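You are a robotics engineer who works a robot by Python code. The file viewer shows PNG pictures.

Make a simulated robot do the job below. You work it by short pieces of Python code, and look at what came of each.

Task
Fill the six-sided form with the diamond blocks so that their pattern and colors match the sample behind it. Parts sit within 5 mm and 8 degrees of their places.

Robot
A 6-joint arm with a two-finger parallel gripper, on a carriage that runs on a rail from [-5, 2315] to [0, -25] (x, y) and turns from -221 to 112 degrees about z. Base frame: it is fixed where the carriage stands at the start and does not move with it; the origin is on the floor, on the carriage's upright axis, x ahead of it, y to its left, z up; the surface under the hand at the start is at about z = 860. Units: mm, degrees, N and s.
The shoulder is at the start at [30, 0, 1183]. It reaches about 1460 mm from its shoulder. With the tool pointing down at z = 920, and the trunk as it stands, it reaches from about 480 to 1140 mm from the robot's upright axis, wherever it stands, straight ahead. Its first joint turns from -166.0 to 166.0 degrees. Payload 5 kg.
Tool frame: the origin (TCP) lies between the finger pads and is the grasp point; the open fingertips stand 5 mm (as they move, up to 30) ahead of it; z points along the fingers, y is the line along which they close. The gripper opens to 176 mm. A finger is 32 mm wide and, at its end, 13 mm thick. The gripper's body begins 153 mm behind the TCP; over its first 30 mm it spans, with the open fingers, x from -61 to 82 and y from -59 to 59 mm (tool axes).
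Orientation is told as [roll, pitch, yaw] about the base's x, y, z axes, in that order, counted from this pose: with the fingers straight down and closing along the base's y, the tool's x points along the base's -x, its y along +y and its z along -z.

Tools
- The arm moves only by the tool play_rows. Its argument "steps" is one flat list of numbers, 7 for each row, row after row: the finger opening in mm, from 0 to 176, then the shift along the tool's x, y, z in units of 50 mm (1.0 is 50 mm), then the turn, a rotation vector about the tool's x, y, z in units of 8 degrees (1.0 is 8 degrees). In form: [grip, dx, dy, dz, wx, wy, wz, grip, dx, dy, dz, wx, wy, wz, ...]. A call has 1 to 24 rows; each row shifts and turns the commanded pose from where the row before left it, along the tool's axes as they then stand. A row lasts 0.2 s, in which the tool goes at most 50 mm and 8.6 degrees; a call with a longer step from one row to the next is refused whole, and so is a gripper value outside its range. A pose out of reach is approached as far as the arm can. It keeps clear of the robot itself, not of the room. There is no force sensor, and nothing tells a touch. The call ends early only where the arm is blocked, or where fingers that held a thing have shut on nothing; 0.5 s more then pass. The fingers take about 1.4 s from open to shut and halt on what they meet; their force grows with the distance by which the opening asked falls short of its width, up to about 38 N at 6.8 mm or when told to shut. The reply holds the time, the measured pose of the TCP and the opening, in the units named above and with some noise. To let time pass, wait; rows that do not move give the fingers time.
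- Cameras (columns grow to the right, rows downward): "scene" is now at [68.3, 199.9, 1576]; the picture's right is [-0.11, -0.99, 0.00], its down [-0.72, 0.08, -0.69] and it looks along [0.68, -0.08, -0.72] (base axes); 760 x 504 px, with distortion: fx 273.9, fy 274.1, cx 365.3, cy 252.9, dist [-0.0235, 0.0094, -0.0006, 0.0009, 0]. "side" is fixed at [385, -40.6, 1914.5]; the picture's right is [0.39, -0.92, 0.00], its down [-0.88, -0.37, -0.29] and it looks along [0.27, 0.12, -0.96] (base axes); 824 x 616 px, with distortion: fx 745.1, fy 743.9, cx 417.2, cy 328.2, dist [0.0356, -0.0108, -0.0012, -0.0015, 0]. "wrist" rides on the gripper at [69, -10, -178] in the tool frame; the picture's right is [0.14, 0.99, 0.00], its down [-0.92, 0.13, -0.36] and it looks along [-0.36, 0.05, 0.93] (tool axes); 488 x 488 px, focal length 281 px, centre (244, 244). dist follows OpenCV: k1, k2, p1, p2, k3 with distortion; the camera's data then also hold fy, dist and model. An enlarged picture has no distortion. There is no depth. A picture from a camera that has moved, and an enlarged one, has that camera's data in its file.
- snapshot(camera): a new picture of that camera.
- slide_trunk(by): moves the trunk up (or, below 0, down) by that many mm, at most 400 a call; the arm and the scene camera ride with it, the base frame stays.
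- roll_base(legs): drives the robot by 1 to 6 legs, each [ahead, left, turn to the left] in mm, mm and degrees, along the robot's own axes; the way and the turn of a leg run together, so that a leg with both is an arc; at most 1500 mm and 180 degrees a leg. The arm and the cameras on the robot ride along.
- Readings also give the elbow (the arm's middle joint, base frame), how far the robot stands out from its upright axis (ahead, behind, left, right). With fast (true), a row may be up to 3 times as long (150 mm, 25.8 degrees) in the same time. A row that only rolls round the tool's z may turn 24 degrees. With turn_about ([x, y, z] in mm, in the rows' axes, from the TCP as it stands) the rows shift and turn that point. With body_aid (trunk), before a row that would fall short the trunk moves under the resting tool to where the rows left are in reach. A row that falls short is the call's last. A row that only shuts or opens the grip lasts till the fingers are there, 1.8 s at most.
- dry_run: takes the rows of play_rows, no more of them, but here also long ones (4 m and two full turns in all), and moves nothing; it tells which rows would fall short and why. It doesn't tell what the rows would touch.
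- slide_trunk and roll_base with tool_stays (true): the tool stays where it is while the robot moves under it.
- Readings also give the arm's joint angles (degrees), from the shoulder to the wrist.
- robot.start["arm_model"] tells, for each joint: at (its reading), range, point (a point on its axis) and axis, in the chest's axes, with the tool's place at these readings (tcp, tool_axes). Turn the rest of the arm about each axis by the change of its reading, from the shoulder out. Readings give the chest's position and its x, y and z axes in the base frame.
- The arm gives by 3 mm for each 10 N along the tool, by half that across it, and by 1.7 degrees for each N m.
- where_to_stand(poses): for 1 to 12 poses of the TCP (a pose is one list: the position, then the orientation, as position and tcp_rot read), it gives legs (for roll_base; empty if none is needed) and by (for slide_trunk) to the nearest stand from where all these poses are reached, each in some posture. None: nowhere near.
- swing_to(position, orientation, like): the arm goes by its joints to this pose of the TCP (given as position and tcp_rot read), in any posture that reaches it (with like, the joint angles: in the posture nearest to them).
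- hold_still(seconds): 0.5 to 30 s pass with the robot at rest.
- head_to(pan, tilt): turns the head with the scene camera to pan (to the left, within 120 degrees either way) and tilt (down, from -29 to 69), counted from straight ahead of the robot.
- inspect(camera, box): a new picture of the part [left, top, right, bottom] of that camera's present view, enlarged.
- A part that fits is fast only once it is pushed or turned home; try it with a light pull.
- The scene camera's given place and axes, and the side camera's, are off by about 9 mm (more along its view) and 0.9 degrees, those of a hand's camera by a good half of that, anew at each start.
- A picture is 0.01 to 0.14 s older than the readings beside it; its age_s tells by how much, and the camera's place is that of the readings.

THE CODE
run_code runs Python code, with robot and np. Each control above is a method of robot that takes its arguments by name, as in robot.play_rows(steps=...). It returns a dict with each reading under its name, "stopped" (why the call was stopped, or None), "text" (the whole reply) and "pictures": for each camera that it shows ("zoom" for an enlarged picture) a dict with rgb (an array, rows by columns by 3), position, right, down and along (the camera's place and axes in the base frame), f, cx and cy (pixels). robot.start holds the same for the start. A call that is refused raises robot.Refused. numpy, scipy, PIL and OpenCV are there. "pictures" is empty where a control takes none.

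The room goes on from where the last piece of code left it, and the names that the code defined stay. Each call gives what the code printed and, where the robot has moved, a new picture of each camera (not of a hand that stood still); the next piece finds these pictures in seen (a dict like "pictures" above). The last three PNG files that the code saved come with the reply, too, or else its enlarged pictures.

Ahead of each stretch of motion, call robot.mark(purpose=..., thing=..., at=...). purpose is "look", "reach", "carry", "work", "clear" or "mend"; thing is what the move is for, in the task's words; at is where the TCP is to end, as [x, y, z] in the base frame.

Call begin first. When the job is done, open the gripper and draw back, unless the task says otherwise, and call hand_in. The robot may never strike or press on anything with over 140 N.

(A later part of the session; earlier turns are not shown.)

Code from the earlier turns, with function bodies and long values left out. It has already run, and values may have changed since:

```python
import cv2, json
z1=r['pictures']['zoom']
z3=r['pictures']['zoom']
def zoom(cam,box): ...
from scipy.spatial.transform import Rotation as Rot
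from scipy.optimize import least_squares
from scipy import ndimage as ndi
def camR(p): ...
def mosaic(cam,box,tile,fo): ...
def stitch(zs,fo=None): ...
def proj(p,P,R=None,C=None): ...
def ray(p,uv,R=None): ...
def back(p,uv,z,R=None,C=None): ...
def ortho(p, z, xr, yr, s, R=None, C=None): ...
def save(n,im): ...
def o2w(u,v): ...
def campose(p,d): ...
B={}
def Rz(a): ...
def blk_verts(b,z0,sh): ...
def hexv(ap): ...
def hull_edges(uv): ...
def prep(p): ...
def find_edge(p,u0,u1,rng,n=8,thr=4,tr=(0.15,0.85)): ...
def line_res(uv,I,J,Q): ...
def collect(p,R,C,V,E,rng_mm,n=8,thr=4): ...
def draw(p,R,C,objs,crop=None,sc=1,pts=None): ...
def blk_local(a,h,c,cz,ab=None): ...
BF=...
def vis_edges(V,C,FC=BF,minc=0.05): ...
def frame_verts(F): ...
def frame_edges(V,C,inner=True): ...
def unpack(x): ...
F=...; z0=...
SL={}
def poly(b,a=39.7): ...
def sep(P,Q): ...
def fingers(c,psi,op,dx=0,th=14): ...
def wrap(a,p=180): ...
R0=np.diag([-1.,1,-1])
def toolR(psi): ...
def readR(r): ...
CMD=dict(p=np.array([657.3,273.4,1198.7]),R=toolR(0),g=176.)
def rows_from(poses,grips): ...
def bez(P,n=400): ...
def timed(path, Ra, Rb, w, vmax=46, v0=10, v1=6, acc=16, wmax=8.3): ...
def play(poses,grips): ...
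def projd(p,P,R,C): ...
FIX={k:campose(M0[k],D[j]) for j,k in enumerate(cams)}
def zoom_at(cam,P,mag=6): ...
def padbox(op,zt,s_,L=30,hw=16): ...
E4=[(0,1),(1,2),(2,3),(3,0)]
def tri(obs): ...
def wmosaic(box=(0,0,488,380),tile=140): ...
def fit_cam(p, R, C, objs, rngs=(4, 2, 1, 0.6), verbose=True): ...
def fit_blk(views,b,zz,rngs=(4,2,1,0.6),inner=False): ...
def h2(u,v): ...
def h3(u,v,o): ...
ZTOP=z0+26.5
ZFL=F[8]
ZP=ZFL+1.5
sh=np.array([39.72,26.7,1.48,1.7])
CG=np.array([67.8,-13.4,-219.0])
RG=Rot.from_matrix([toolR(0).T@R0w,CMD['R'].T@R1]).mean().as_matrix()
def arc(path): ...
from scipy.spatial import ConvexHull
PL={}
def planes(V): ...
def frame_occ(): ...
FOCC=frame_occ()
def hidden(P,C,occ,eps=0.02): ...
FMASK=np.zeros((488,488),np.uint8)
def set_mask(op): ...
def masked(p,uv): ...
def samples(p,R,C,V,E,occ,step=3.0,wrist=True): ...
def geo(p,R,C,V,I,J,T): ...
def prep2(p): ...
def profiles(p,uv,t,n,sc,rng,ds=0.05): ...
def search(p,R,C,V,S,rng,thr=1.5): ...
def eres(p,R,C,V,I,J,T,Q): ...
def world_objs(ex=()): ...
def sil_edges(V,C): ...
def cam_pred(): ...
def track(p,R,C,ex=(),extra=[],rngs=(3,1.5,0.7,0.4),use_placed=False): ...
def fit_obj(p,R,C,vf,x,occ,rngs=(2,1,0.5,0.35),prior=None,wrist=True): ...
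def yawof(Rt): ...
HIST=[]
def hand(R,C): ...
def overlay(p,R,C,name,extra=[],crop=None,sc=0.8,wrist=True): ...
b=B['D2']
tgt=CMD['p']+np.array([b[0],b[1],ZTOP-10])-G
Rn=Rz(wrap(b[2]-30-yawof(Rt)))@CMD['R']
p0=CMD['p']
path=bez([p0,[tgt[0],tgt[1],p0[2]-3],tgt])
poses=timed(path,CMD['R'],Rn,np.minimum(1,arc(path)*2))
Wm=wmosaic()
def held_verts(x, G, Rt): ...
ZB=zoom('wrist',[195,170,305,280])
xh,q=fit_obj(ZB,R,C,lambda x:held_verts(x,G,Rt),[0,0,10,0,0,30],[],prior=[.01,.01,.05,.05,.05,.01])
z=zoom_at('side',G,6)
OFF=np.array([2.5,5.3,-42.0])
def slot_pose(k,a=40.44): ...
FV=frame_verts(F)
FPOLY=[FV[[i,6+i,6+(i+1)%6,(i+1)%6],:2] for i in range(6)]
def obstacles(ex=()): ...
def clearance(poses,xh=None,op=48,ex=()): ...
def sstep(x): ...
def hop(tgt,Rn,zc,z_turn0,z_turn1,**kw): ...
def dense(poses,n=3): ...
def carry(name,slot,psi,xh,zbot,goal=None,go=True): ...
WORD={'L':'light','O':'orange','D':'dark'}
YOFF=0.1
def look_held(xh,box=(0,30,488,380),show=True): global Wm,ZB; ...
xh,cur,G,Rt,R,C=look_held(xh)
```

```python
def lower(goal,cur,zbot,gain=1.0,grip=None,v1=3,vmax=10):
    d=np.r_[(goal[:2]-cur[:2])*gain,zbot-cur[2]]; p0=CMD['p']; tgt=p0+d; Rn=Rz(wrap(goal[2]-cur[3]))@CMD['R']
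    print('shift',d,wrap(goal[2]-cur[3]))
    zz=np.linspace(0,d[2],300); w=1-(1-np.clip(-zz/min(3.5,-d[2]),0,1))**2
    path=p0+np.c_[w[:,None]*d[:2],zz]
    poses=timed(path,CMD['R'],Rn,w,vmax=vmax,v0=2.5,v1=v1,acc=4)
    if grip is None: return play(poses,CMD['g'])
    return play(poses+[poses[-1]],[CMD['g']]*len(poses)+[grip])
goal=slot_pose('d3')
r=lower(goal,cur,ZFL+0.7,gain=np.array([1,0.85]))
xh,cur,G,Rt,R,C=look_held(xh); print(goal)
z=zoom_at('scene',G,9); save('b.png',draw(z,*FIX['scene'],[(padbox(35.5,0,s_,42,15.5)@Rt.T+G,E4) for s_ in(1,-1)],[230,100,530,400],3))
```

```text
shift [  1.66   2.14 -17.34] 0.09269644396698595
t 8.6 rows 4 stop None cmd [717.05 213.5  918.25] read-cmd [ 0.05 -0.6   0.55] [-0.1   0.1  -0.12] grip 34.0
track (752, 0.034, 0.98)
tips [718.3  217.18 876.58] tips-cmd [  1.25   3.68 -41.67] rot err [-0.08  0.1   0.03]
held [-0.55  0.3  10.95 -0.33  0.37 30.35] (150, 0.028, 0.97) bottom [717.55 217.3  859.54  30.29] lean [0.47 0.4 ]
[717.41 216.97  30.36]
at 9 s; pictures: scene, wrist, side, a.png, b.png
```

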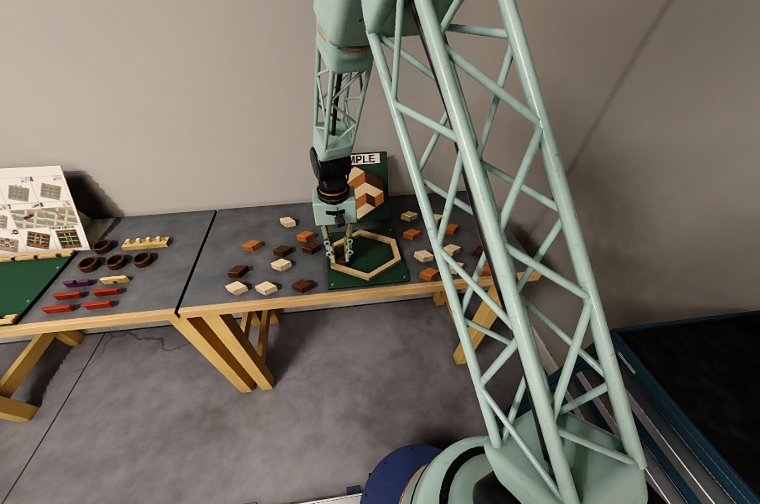

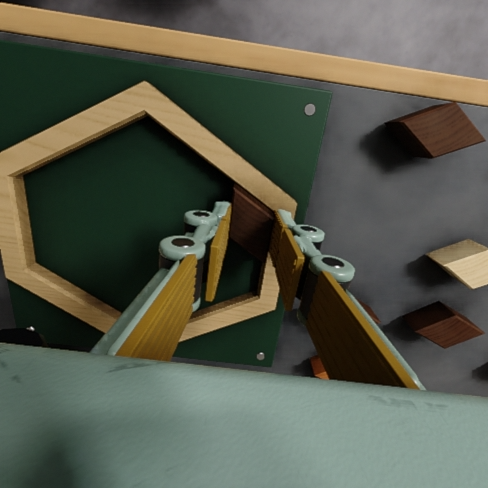

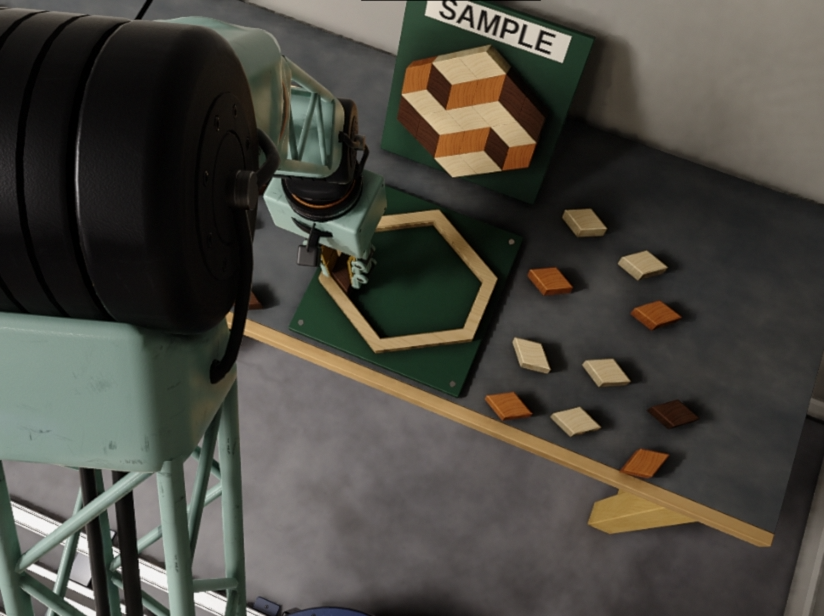

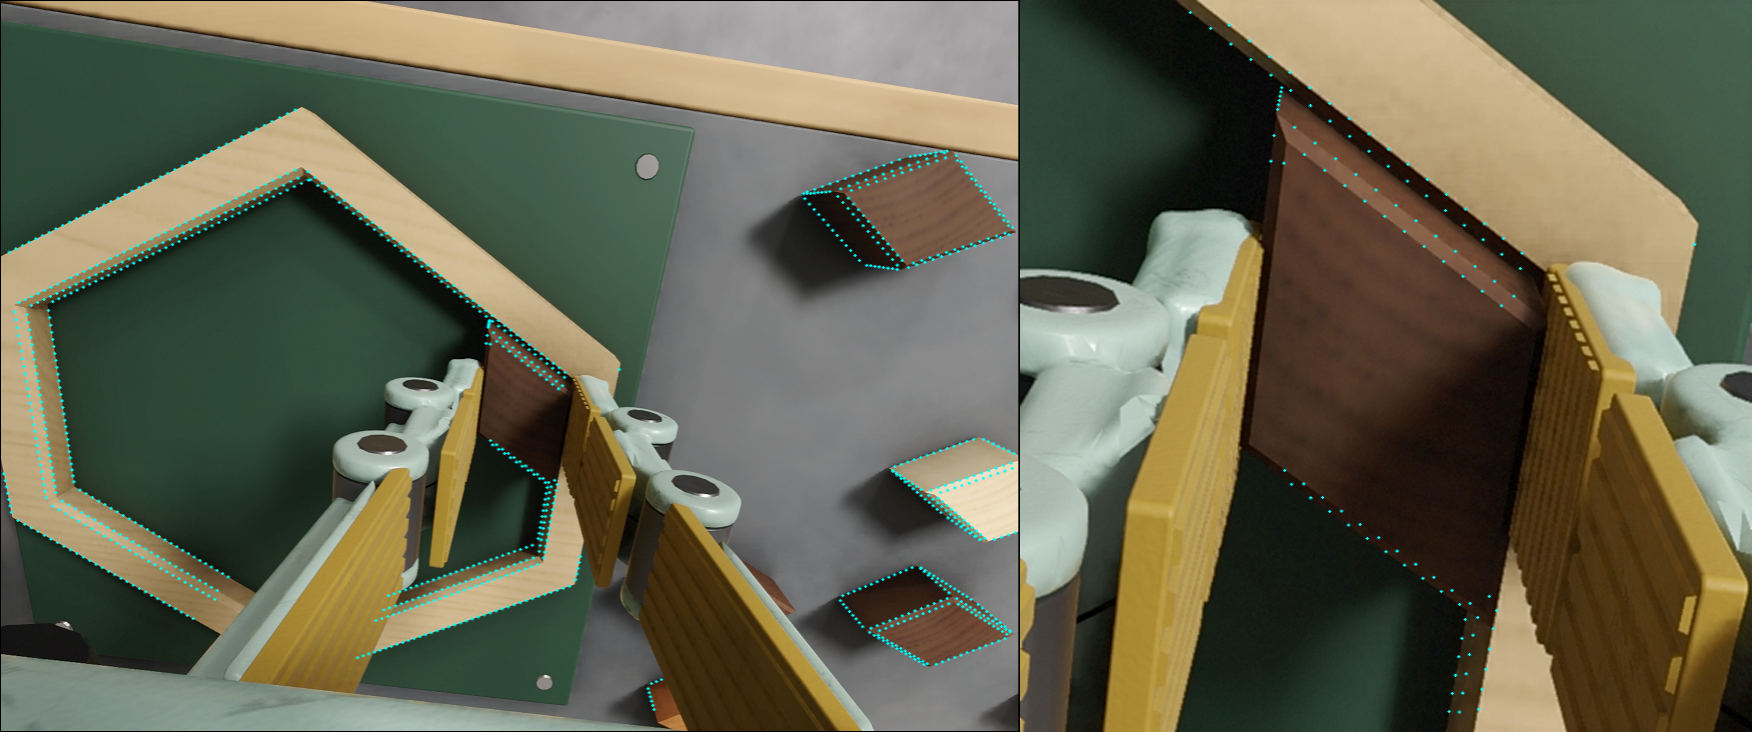

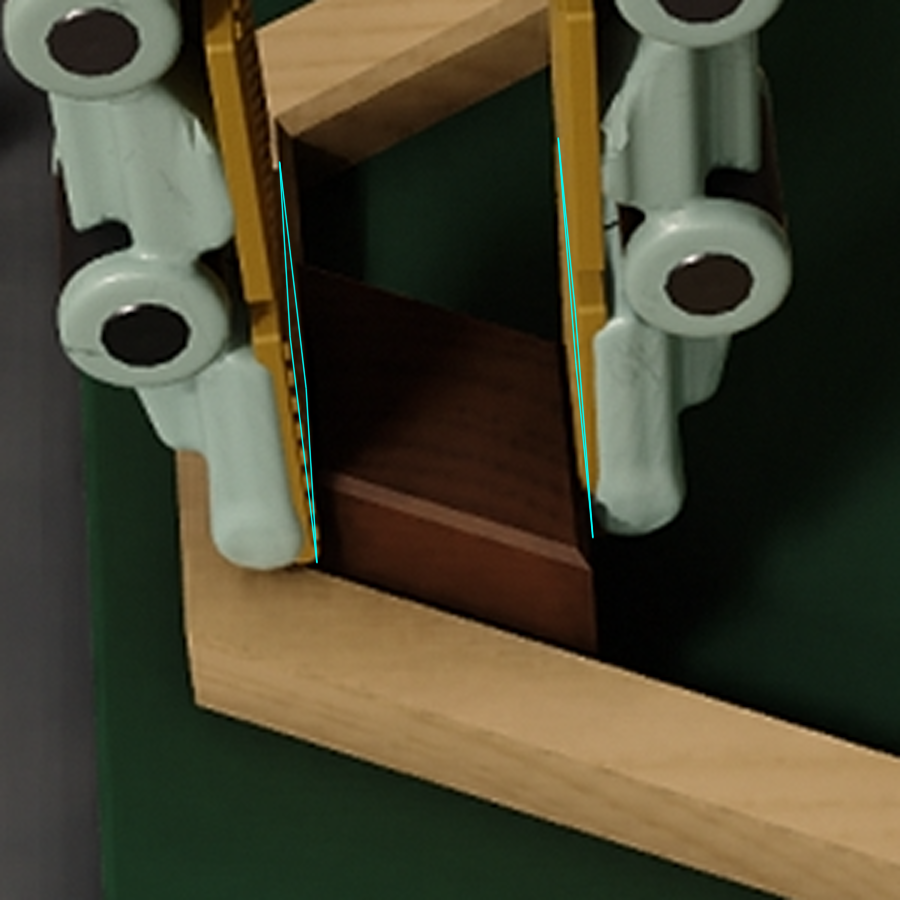

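```python
print('easel',tri([(z1,[805,63])+FIX['side'],(z3,[464,38])+FIX['scene']]),tri([(z1,[72,435])+FIX['side'],(z3,[275,264])+FIX['scene']]),tri([(z1,[318,533])+FIX['side'],(z3,[377,250])+FIX['scene']]),tri([(z1,[633,333])+FIX['side'],(z3,[453,130])+FIX['scene']]))
OFF=np.array([1.8,4.3,-42.0])
def release(dz=0.,op=43):
    p=CMD['p']+[0,0,dz]
    return play([(p,CMD['R'])]*(2 if dz else 1),[CMD['g'],op] if dz else [op])
def reach(name,psi,op=48):
    b=B[name]; o=min((-30,30),key=lambda o:abs(wrap(b[2]+o-psi))); psi=psi+wrap(b[2]+o-psi)
    tgt=np.array([b[0],b[1],ZTOP+8])-OFF
    z_free=ZFL+28+4-OFF[2]
    poses=hop(tgt,toolR(psi-YOFF),z_free+42,z_free,tgt[2]+2)
    cl=clearance(dense(poses),None,op); print('psi',psi,'clear',cl.round(0),'at grasp',clearance([(tgt-[0,0,18],poses[-1][1])],None,op,ex=(name,)))
    assert cl[6:].min()>4
    robot.mark(purpose='reach',thing=WORD[name[0]]+' diamond block',at=[float(v) for v in tgt-[0,0,17]])
    return play(poses,[CMD['g']]*3+[op]*(len(poses)-3))
def look_loose(name,show=True):
    global Wm
    set_mask(48); Wm=wmosaic((0,30,488,380),170); R,C,q=track(Wm,*cam_pred(),ex=(name,)); print('track',q); G,Rt=hand(R,C)
    b,q=fit_obj(Wm,R,C,lambda x:blk_verts(x,z0,sh),B[name],[],rngs=(3,1.5,0.6,0.35)); print(name,b,b-B[name],q)
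    if show: overlay(Wm,R,C,'a.png',sc=0.7)
    return b,q,G,Rt,R,C
def placed_occ(ex): return FOCC+[planes(blk_verts(b,ZP,sh)) for k,b in PL.items() if k!=ex]
def look_set(slot,guess,op=43,show=True):
    global Wm,ZB
    set_mask(op); PL[slot]=np.array(guess,float)
    Wm=wmosaic((0,30,488,380)); R,C,q=track(Wm,*cam_pred()); print('track',q); G,Rt=hand(R,C)
    ZB=zoom('wrist',[195,170,305,280]); set_mask(op+4)
    Gz=np.r_[guess[:2],ZFL+28]
    x6,q=fit_obj(ZB,R,C,lambda x:held_verts(x,Gz,R0),[0,0,0,0,0,guess[2]],placed_occ(slot),rngs=(0.9,0.6,0.35),prior=[.01,.01,.05,.05,.05,.01]); print('free fit',x6,q)
    b,q=fit_obj(ZB,R,C,lambda x:blk_verts(x,ZP,sh),guess,placed_occ(slot),rngs=(0.9,0.6,0.35)); PL[slot]=b
    e=b-slot_pose(slot); e[2]=wrap(e[2]); print(slot,'err',e,q); set_mask(op)
    if show: save('b.png',np.hstack([cv2.resize(overlay(Wm,R,C,None,[],None,0.6),(1020,732)),overlay(ZB,R,C,None,[],None,1.5)]))
    return q,R,C
robot.mark(purpose='clear',thing='dark diamond block',at=[float(v) for v in CMD['p']-[0,0,1.2]])
release(-1.2)
q,R,C=look_set('d3',cur[[0,1,3]])
assert q[2]>0.7
reach('O0',-54)
b,q,G,Rt,R,C=look_loose('O0')
```

```text
easel (array([1082.98,    0.35, 1079.  ]), [np.float64(0.73), np.float64(0.73)]) (array([942.8 , 260.87, 854.21]), [np.float64(0.56), np.float64(0.56)]) (array([926.77, 130.07, 878.37]), [np.float64(1.02), np.float64(1.02)]) (array([ 995.03,   25.73, 1003.63]), [np.float64(0.91), np.float64(0.91)])
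t 9.5 rows 2 stop None cmd [717.05 213.5  917.05] read-cmd [ 0.25 -0.6   0.65] [-0.1   0.2  -0.12] grip 43.3
track (787, 0.034, 0.98)
tips [718.05 217.19 875.1 ] tips-cmd [  1.     3.7  -41.95] rot err [-0.08  0.14  0.04]
free fit [-0.17  0.16 -0.02  0.08 -0.06 30.42] (221, 0.032, 0.95)
d3 err [-0.03  0.49  0.04] (221, 0.031, 0.95)
psi -54.00191587536972 clear [-1. -0.  5. 12. 19. 26. 29. 31. 34. 35. 36. 37. 37. 36. 45. 47. 46. 45. 41. 38. 35. 30. 24. 19. 15. 12.  8.] at grasp [12.87]
t 11.9 rows 9 stop None cmd [866.75 338.36 923.94] read-cmd [-0.15  0.84 -0.44] [ 0.   0.  -0.2] grip 48.7
track (332, 0.05, 0.92)
tips [869.78 344.88 882.42] tips-cmd [  3.03   6.52 -41.51] rot err [-0.01 -0.12 -0.01]
O0 [868.42 342.56  95.98] [-0.13 -0.1  -0.02] (258, 0.054, 0.94)
at 12 s; pictures: scene, wrist, side, b.png, a.png
```

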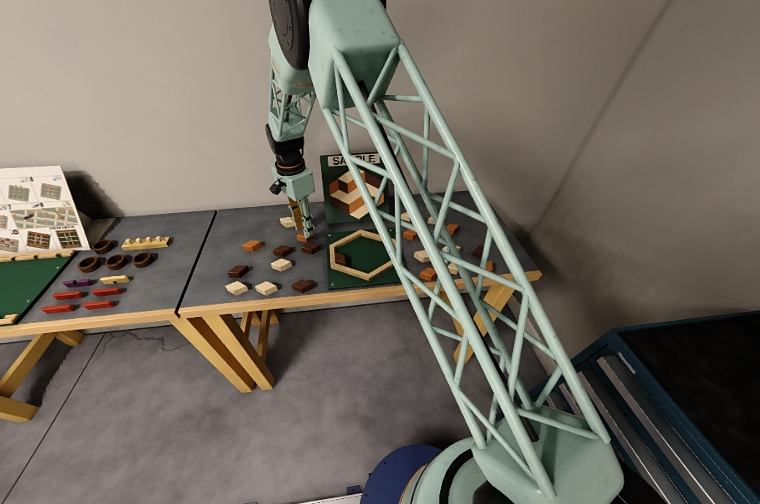

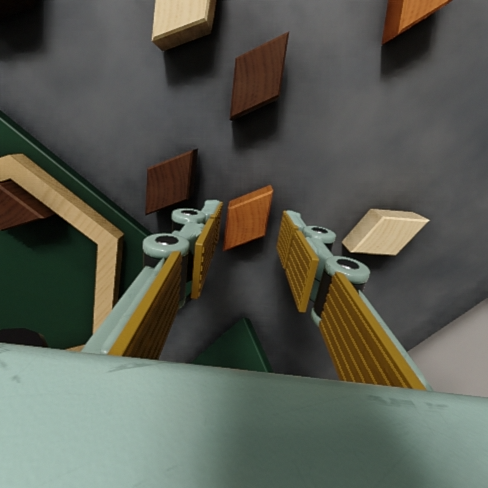

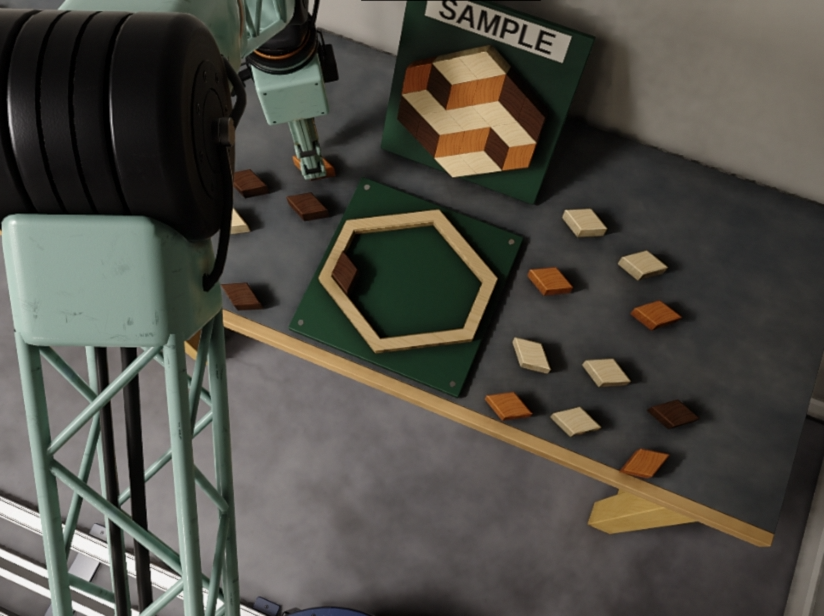

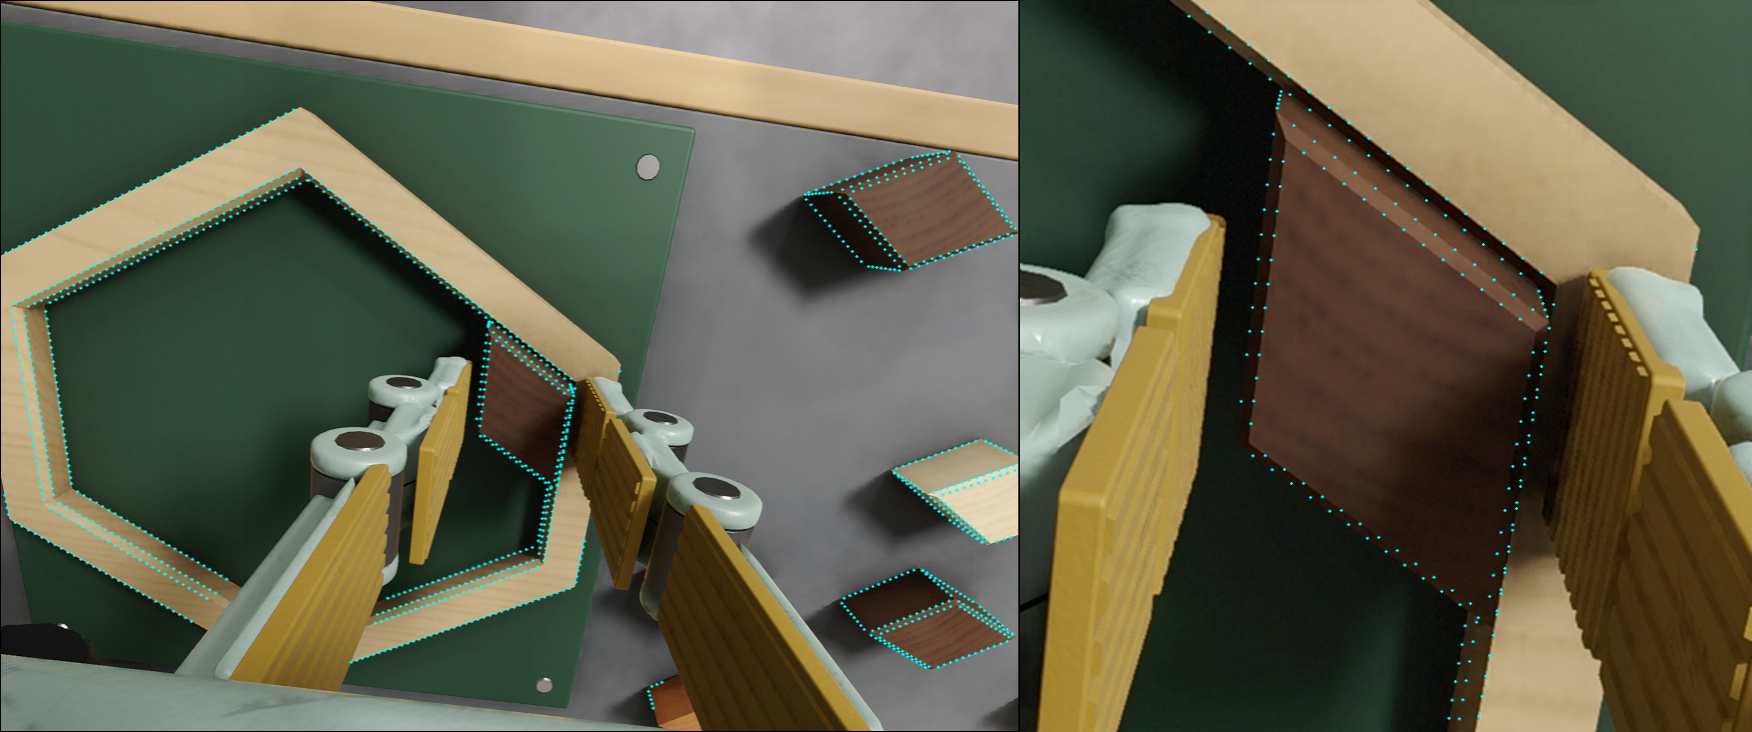

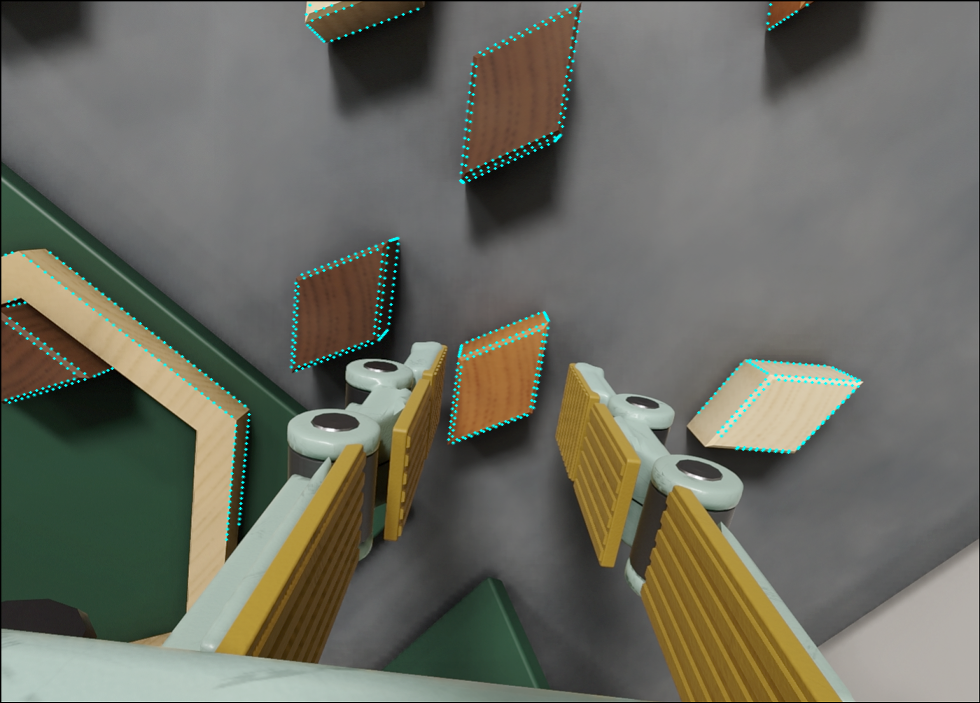

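```python
def grasp(name,b,G,Rt,depth=8.5):
    B[name]=b.copy(); psi=yawof(Rt); o=min((-30,30),key=lambda o:abs(wrap(b[2]+o-psi)))
    d=np.array([b[0],b[1],ZTOP-depth])-G; assert np.linalg.norm(d[:2])<7
    p0=CMD['p']; tgt=p0+d; Rn=Rz(wrap(b[2]+o-psi))@CMD['R']
    path=bez([p0,[tgt[0],tgt[1],p0[2]-3],tgt]); poses=timed(path,CMD['R'],Rn,np.minimum(1,arc(path)*2),v0=5,v1=4)
    r=play(poses+[poses[-1]],[CMD['g']]*len(poses)+[30])
    assert 32<r['grip_width']<36
    set_mask(38); R,C=cam_pred(); zb=zoom('wrist',[195,170,305,280])
    xh,q=fit_obj(zb,R,C,lambda x:held_verts(x,CMD['p']+OFF,CMD['R']),[0,0.3,depth,-0.2,0.3,-o+0.3],[],prior=[.01,.01,.05,.05,.05,.01]); print('in hand',xh,q)
    assert q[2]>0.7 and xh[2]>5
    return xh
xh=grasp('O0',b,G,Rt)
r=carry('O0','o0',0,xh,F[7]+4)
xh,cur,G,Rt,R,C=look_held(xh); print(slot_pose('o0'))
```

```text
t 13.1 rows 3 stop None cmd [865.39 336.04 906.95] read-cmd [-1.39 -0.04 -0.75] [ 0.22  0.04 -0.29] grip 34.0
in hand [  1.02   1.2    4.5   -0.32   0.37 -29.81] (186, 0.028, 0.75)
Traceback (most recent call last):
  File "code23", line 13, in <module>
    xh=grasp('O0',b,G,Rt)
  File "code23", line 11, in grasp
    assert q[2]>0.7 and xh[2]>5
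           ^^^^^^^^^^^^^^^^^^^^
AssertionError
at 13 s; pictures: scene, wrist, side, 211_zoom.png
```

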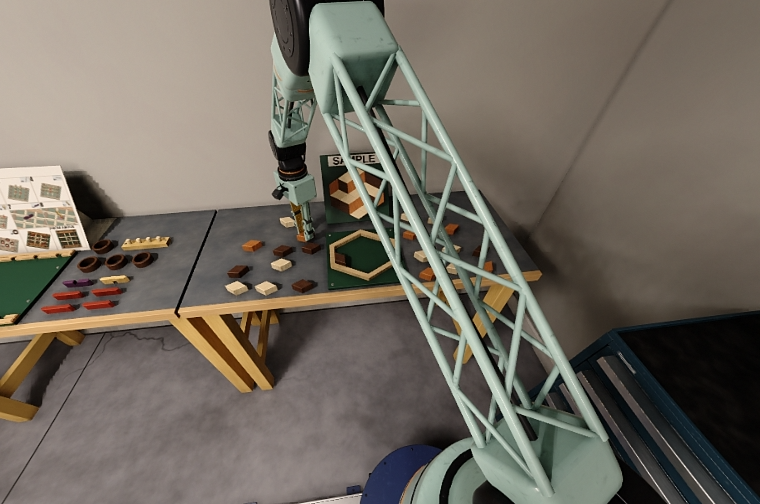

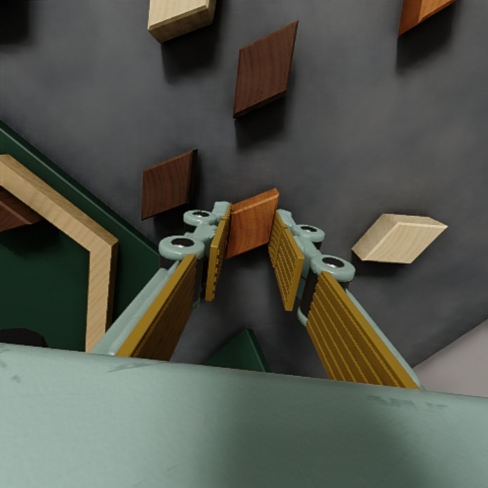

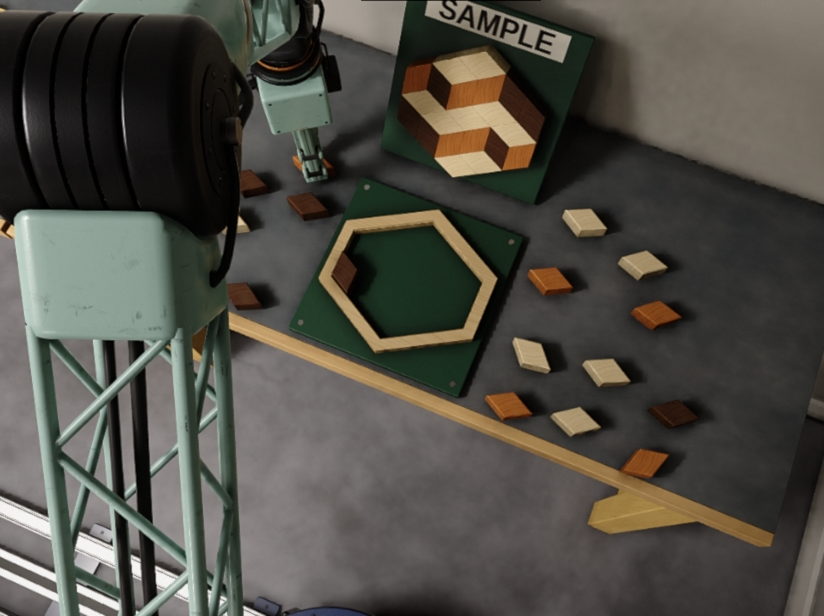

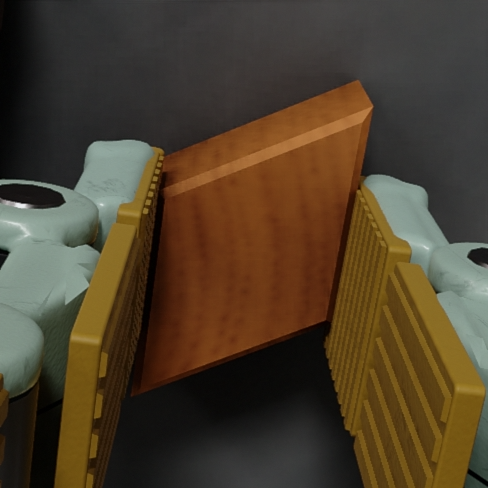

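```python
def fit_multi(p,R,C,vf,x,occ,starts,prior=None,good=0.93,wrist=True):
    best=None
    for d in starts:
        x1=np.array(x,float); x1[:len(d)]+=d
        x1,q=fit_obj(p,R,C,vf,x1,occ,rngs=(0.8,0.5,0.35),prior=prior,wrist=wrist)
        if best is None or q[2]>best[1][2]: best=(x1,q)
        if q[2]>=good: break
    return best
PR6=[.01,.01,.05,.05,.05,.01]
def inhand(x0):
    global ZB
    set_mask(38); R,C=cam_pred(); ZB=zoom('wrist',[195,170,305,280])
    xh,q=fit_multi(ZB,R,C,lambda x:held_verts(x,CMD['p']+OFF,CMD['R']),x0,[],[(0,),(-1,),(1,),(-2,),(2,),(-3,),(3,)],PR6); print('in hand',xh,q)
    assert q[2]>0.8 and xh[2]>5
    return xh
def grasp(name,b,G,Rt,depth=8.5):
    B[name]=b.copy(); psi=yawof(Rt); o=min((-30,30),key=lambda o:abs(wrap(b[2]+o-psi)))
    d=np.array([b[0],b[1],ZTOP-depth])-G; assert np.linalg.norm(d[:2])<7
    d[:2]*=0.7
    p0=CMD['p']; tgt=p0+d; Rn=Rz(wrap(b[2]+o-psi))@CMD['R']
    path=bez([p0,[tgt[0],tgt[1],p0[2]-3],tgt]); poses=timed(path,CMD['R'],Rn,np.minimum(1,arc(path)*2),v0=5,v1=4)
    r=play(poses+[poses[-1]],[CMD['g']]*len(poses)+[30])
    assert 32<r['grip_width']<36
    return inhand([0,0.3,depth+0.5,-0.2,0.3,-o+0.3])
set_mask(34); Wm=wmosaic((0,30,488,380),170); R,C,q=track(Wm,*cam_pred(),ex=('O0',)); print(q); hand(R,C)
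xh=inhand([0,0.3,9,-0.2,0.3,-29.8])
r=carry('O0','o0',0,xh,F[7]+4)
xh,cur,G,Rt,R,C=look_held(xh); print(slot_pose('o0'))
```

```text
(309, 0.05, 0.93)
tips [868.12 342.32 864.  ] tips-cmd [  2.73   6.28 -42.94] rot err [ 0.12 -0.02 -0.05]
in hand [  0.     0.3   10.15  -0.02   0.12 -29.9 ] (162, 0.025, 1.0)
clear [16. 16. 16. 16. 24. 20. 19. 23. 28. 30. 32. 33. 34. 34. 35. 34. 34. 33. 31. 24. 16. 11.  7.  2.  2.  1.  1.]
Traceback (most recent call last):
  File "code24", line 28, in <module>
    r=carry('O0','o0',0,xh,F[7]+4)
  File "code20", line 37, in carry
    assert cl.min()>2
           ^^^^^^^^^^
AssertionError
at 13 s; pictures: 223_zoom.png, 224_zoom.png, 225_zoom.png
```

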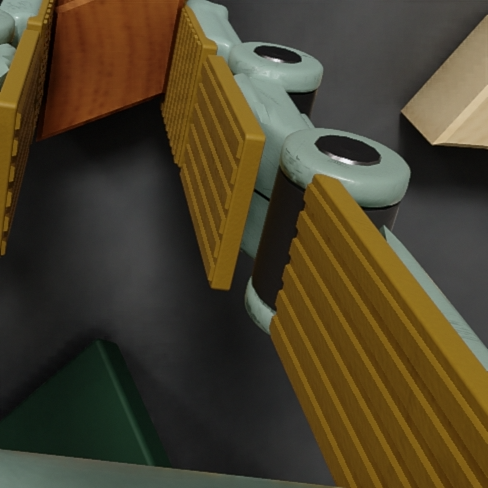

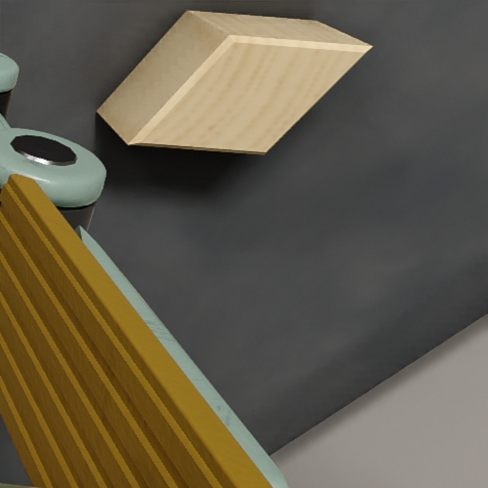

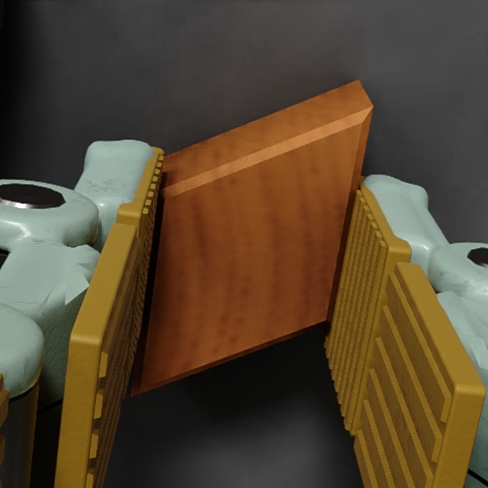

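```python
ZH=ZFL+28+3.5
r=carry('O0','o0',0,xh,ZH)
xh,cur,G,Rt,R,C=look_held(xh); goal=slot_pose('o0'); print(goal)
```

```text
clear [16. 16. 16. 16. 25. 22. 20. 25. 30. 32. 34. 36. 37. 38. 39. 39. 39. 39. 35. 28. 23. 19. 15. 12.  9.  6.  4.]
t 15.4 rows 9 stop None cmd [776.27 212.76 949.51] read-cmd [-0.57 -1.96  0.09] [ 0.   -0.1   0.14] grip 34.0
track (726, 0.042, 0.98)
tips [778.98 216.05 907.1 ] tips-cmd [  2.71   3.29 -42.41] rot err [-0.06 -0.21  0.26]
held [  0.06   0.31   9.96  -0.1    0.15 -29.88] (162, 0.013, 0.92) bottom [779.03 216.28 889.06 -29.47] lean [-0.06  0.17]
[778.07 217.35 -29.64]
at 15 s; pictures: scene, wrist, side, a.png
```

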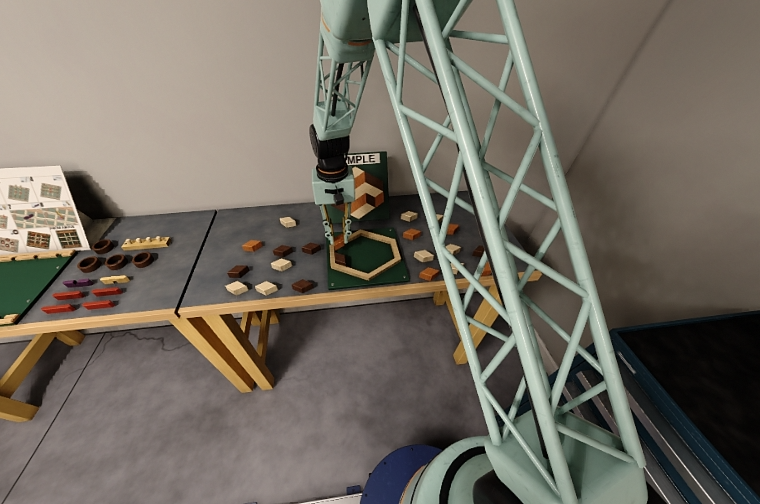

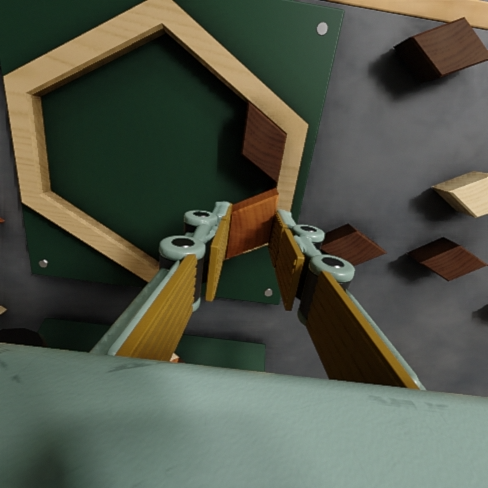

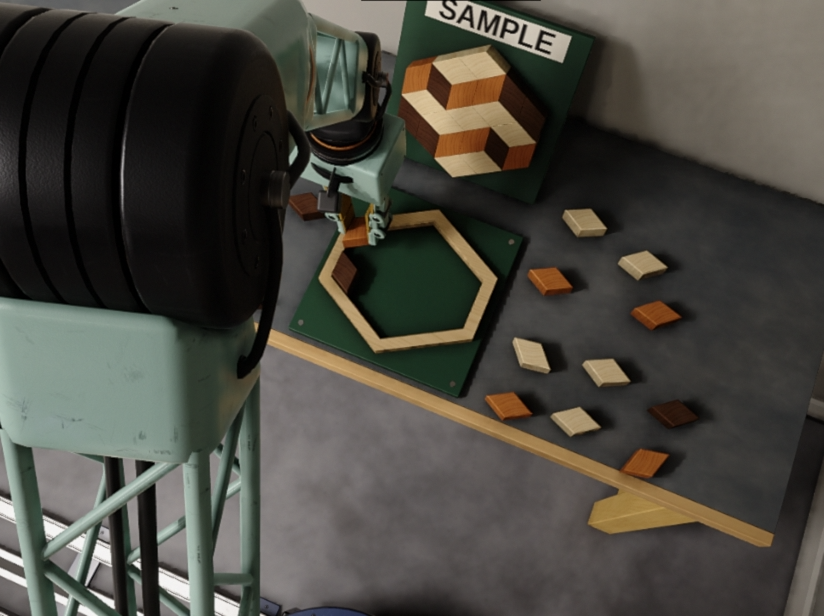

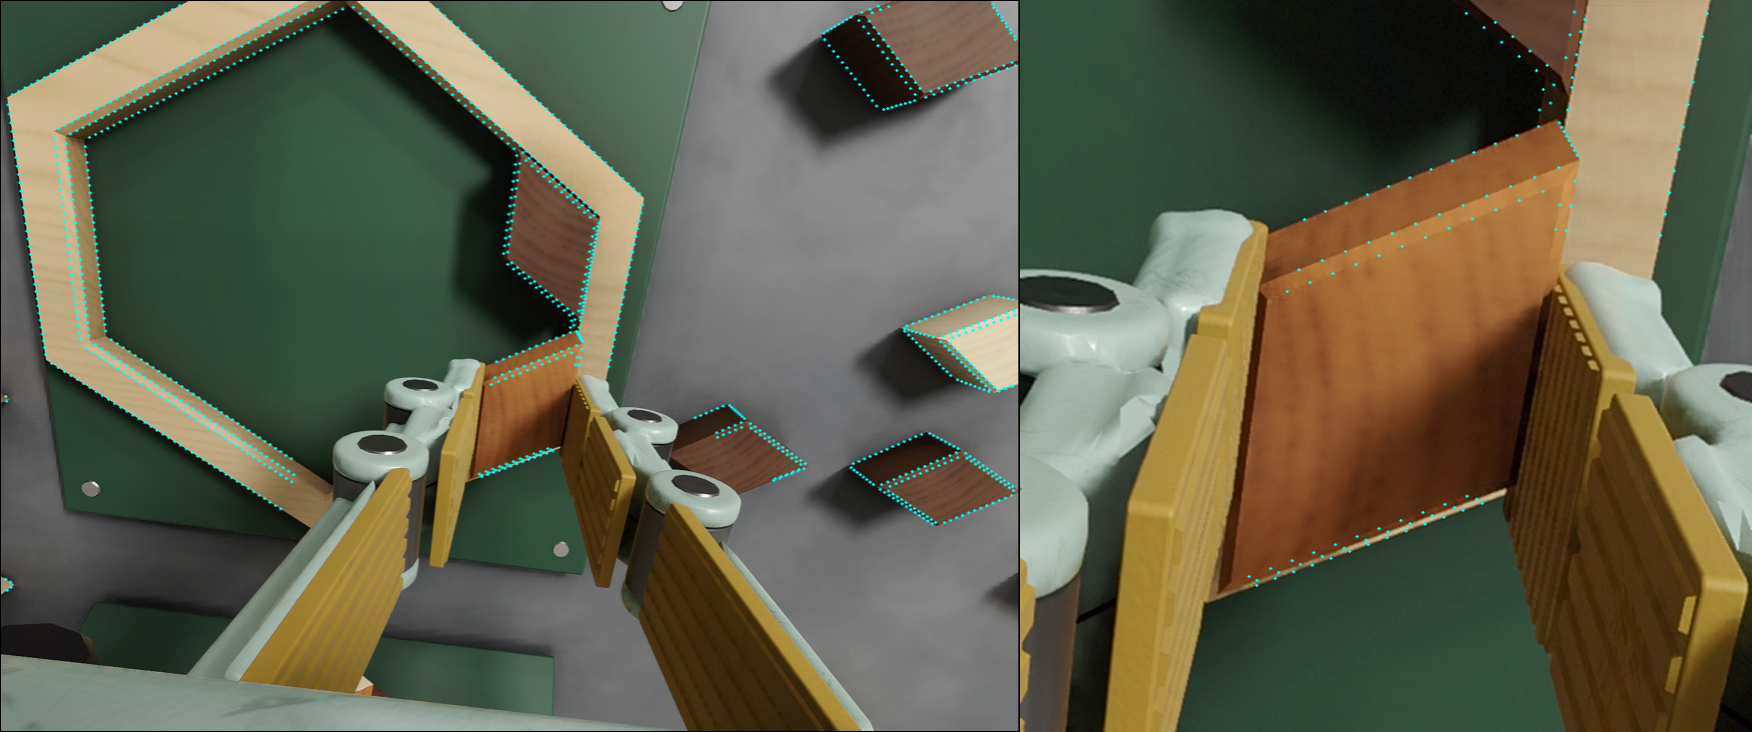

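```python
r=lower(goal,cur,ZFL+0.2,gain=np.array([1,0.8]),vmax=12)
xh,cur,G,Rt,R,C=look_held(xh); print(goal)
def near(goal,cur,tol=0.7): return np.linalg.norm(goal[:2]-cur[:2])<tol and abs(wrap(goal[2]-cur[3]))<0.8
assert near(goal,cur) and cur[2]<ZFL+1.5
def let_go(slot,cur,op=43):
    robot.mark(purpose='clear',thing=WORD[slot[0].upper()]+' diamond block',at=[float(v) for v in CMD['p']])
    release(0,op); q,R,C=look_set(slot,cur[[0,1,3]],op); assert q[2]>0.7
let_go('o0',cur)
reach('L0',-80)
b,q,G,Rt,R,C=look_loose('L0')
```

```text
shift [ -0.96   0.86 -30.7 ] -0.17146616053690877
t 16.7 rows 5 stop None cmd [775.31 213.62 918.8 ] read-cmd [ 0.19  0.08 -1.4 ] [ 0.   -0.2   0.21] grip 34.0
track (569, 0.034, 0.98)
tips [778.32 217.23 876.37] tips-cmd [  3.01   3.61 -42.43] rot err [-0.05 -0.29  0.35]
held [  0.01   0.29  10.09  -0.62  -0.39 -30.1 ] (162, 0.032, 0.91) bottom [778.62 217.2  858.47 -29.76] lean [-0.69  0.66]
[778.07 217.35 -29.64]
t 17.2 rows 1 stop None cmd [775.31 213.62 918.8 ] read-cmd [ 0.29 -0.02 -1.2 ] [ 0.   -0.1   0.21] grip 43.3
track (584, 0.037, 0.97)
tips [778.48 217.18 876.47] tips-cmd [  3.17   3.56 -42.33] rot err [-0.07 -0.2   0.34]
free fit [ -0.16   0.3   -0.06  -0.2   -0.15 -29.61] (256, 0.027, 0.9)
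o0 err [0.39 0.13 0.09] (255, 0.027, 0.91)
psi -80.39482517988057 clear [-1.  2.  7. 13. 19. 24. 27. 29. 31. 33. 34. 35. 35. 41. 49. 49. 49. 49. 49. 49. 48. 48. 47. 46. 45. 43. 42. 39. 36. 34. 29. 24. 19. 15. 12.  8.] at grasp [99]
t 20.1 rows 12 stop None cmd [964.14 414.69 923.94] read-cmd [ 1.06 -1.79  0.46] [-0.1  -0.02 -0.21] grip 48.8
track (119, 0.096, 0.71)
tips [967.28 414.84 881.32] tips-cmd [  3.15   0.15 -42.61] rot err [ 1.2   0.09 -0.85]
L0 [964.74 413.84  70.92] [-1.2  -5.15  1.31] (258, 0.093, 0.34)
at 20 s; pictures: scene, wrist, side, b.png, a.png
```

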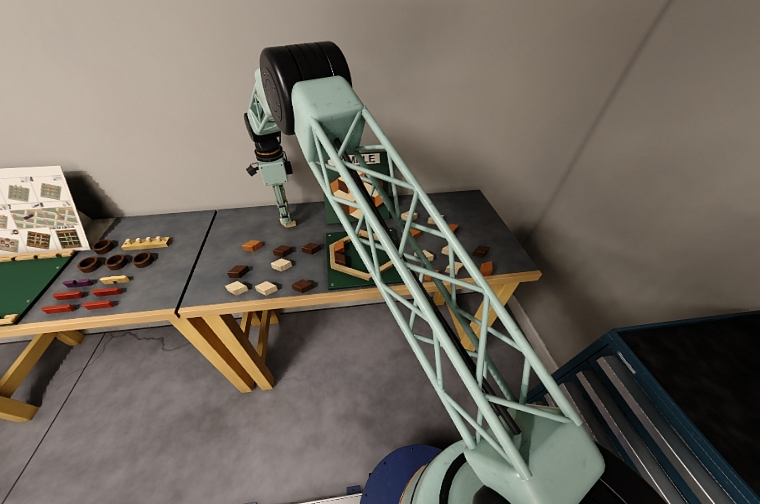

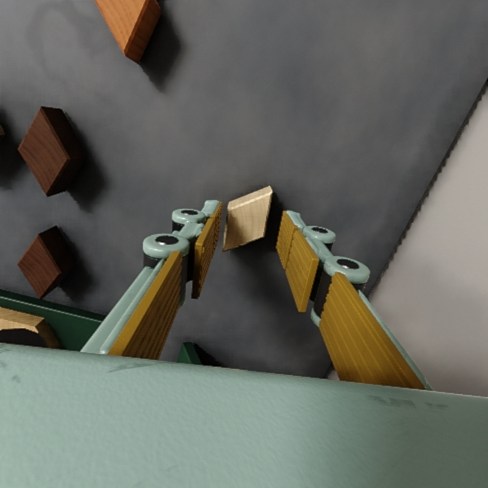

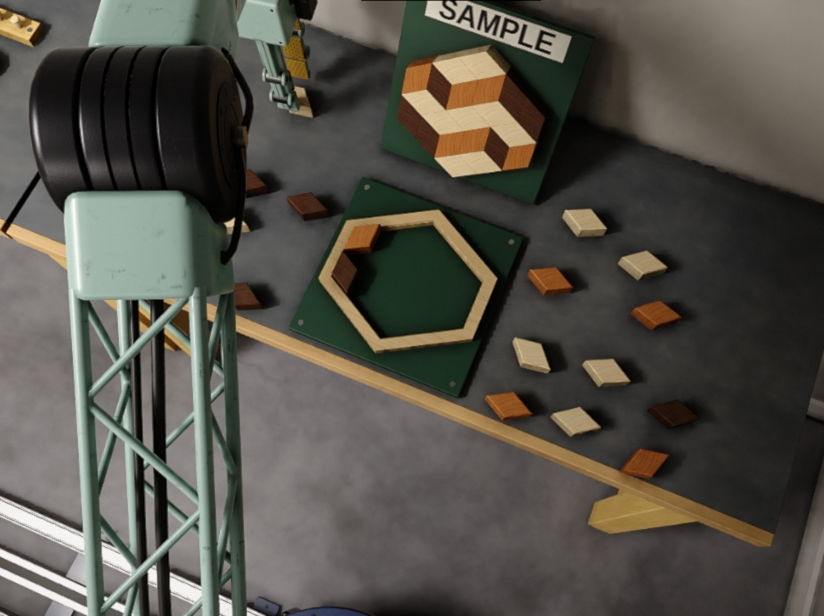

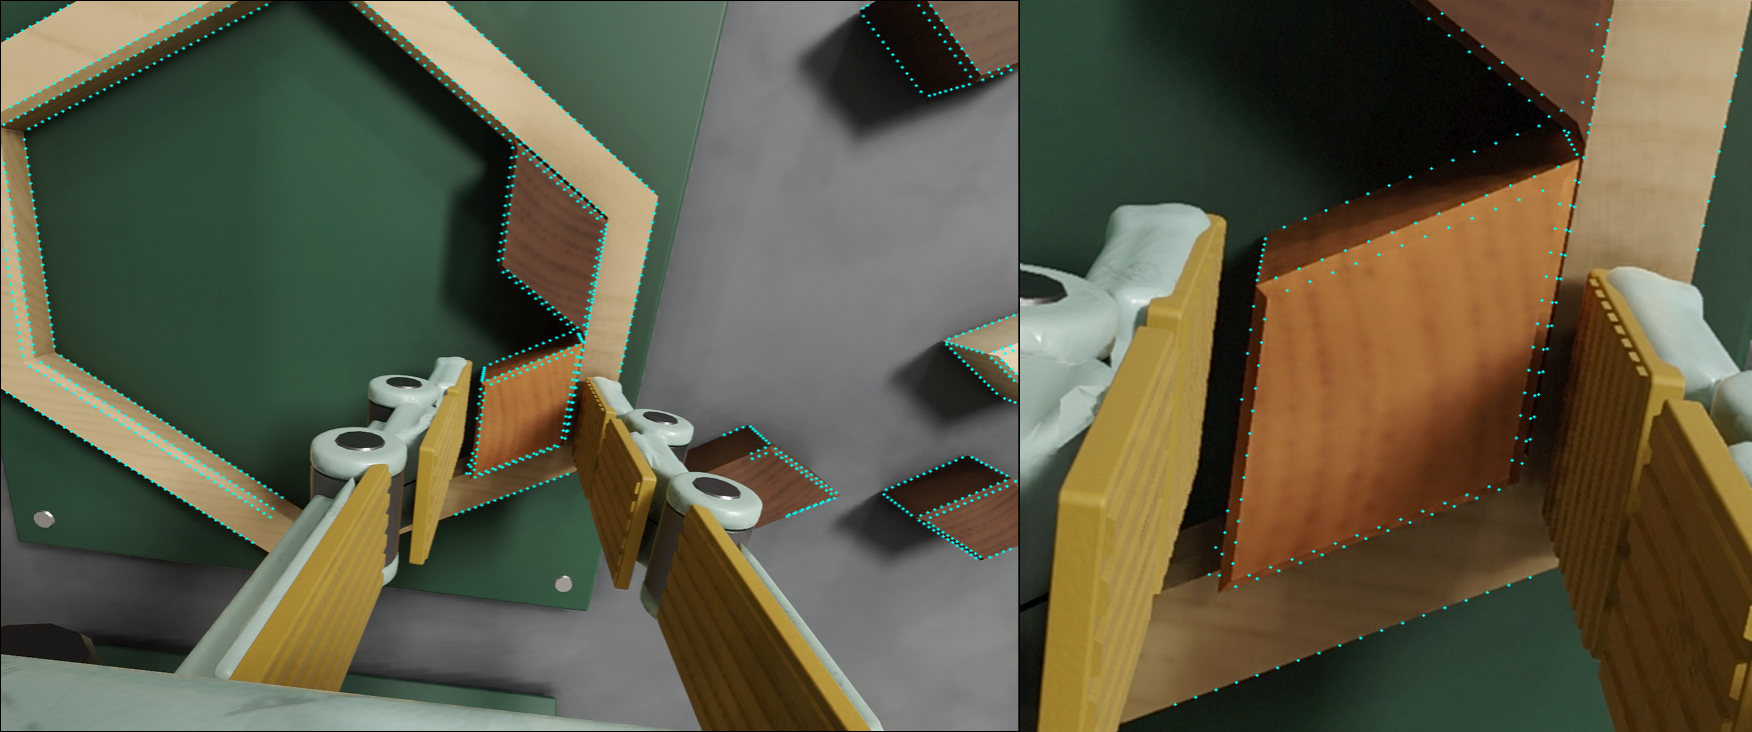

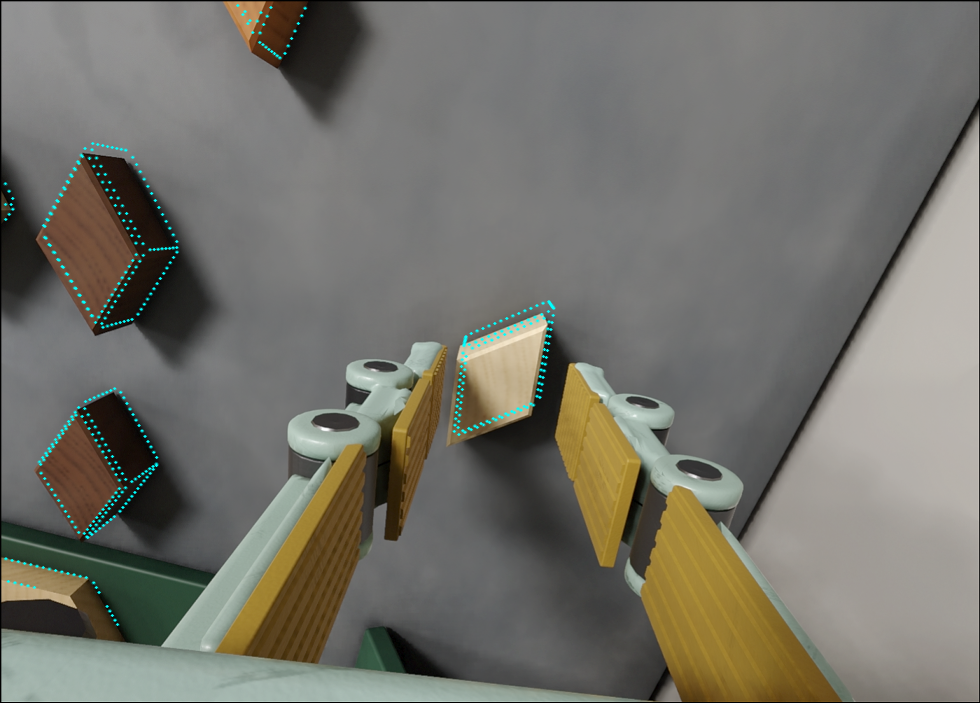

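```python
def track(p,R,C,ex=(),extra=[],rngs=(1.5,0.8,0.5,0.4),use_placed=False):
    W=world_objs(); W={k:V for k,V in W.items() if np.linalg.norm(V.mean(0)-C)<430}
    occ=FOCC+[planes(V) for V in list(W.values())+extra]; FV=frame_verts(F)
    use=[V for k,V in W.items() if k not in ex and (use_placed or k not in PL)]
    # coarse search over a level shift
    Ms=[];As=[]
    for V,E in [(FV,frame_edges(FV,C))]+[(V,sil_edges(V,C)) for V in use]:
        S=samples(p,R,C,V,E,occ,5)
        if not len(S[0]): continue
        uv,t,n,sc=geo(p,R,C,V,*S); ss,m=profiles(p,uv,t,n,sc,9,0.1); Ms.append(ndi.gaussian_filter1d(np.sqrt(m),4,axis=1))
        As.append(np.stack([((geo(p,R,C+d,V,*S)[0]-uv)*n).sum(1)/sc for d in np.eye(3)[:2]],1))
    Ms=np.vstack(Ms);As=np.vstack(As); g=np.array(np.meshgrid(*[np.arange(-6,6.1,0.4)]*2)).reshape(2,-1).T
    idx=np.round((As@g.T-ss[0])/0.1).astype(int).clip(0,len(ss)-1)
    C=C+np.r_[g[np.take_along_axis(Ms,idx,1).sum(0).argmax()],0]; Ra,Ca=R,C; d=np.zeros(6)
    for rng in rngs:
        O=[(FV,)+search(p,R,C,FV,samples(p,R,C,FV,frame_edges(FV,C),occ),rng)]
        for V in use: O.append((V,)+search(p,R,C,V,samples(p,R,C,V,sil_edges(V,C) if rng>0.7 else vis_edges(V,C,minc=0.15),occ,5),rng))
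        O=[o for o in O if len(o[1])]
        def res(d):
            R2=Rot.from_rotvec(np.radians(d[3:])).as_matrix()@Ra
            return np.r_[np.concatenate([eres(p,R2,Ca+d[:3],*o) for o in O]),np.tile(d*[.02,.02,.04,.2,.2,.2],8 if rng>1 else 1)]
        s=least_squares(res,d,loss='cauchy',f_scale=max(0.1,rng*0.25)); d=s.x
        R=Rot.from_rotvec(np.radians(d[3:])).as_matrix()@Ra; C=Ca+d[:3]
    return R,C,(len(s.fun),round(float(np.median(abs(s.fun))),3),round(float(np.mean(abs(s.fun)<0.2)),2))
def look_loose(name,show=True,new=True):
    global Wm
    set_mask(48)
    if new: Wm=wmosaic((0,30,488,380),170)
    R,C,q=track(Wm,*cam_pred()); print('track',q); G,Rt=hand(R,C)
    b,q=fit_multi(Wm,R,C,lambda x:blk_verts(x,z0,sh),B[name],[],[(0,0),(1,0),(-1,0),(0,1),(0,-1)],good=0.85); print(name,b,b-B[name],q)
    if show: overlay(Wm,R,C,'a.png',sc=0.7)
    return b,q,G,Rt,R,C
HIST.pop()
b,q,G,Rt,R,C=look_loose('L0',new=False)
```

```text
track (262, 0.077, 0.91)
tips [968.52 421.21 881.03] tips-cmd [  4.38   6.51 -42.91] rot err [-0.22  0.   -0.1 ]
L0 [965.9  418.96  69.47] [-0.03 -0.04 -0.13] (255, 0.059, 0.96)
at 20 s; pictures: a.png
```

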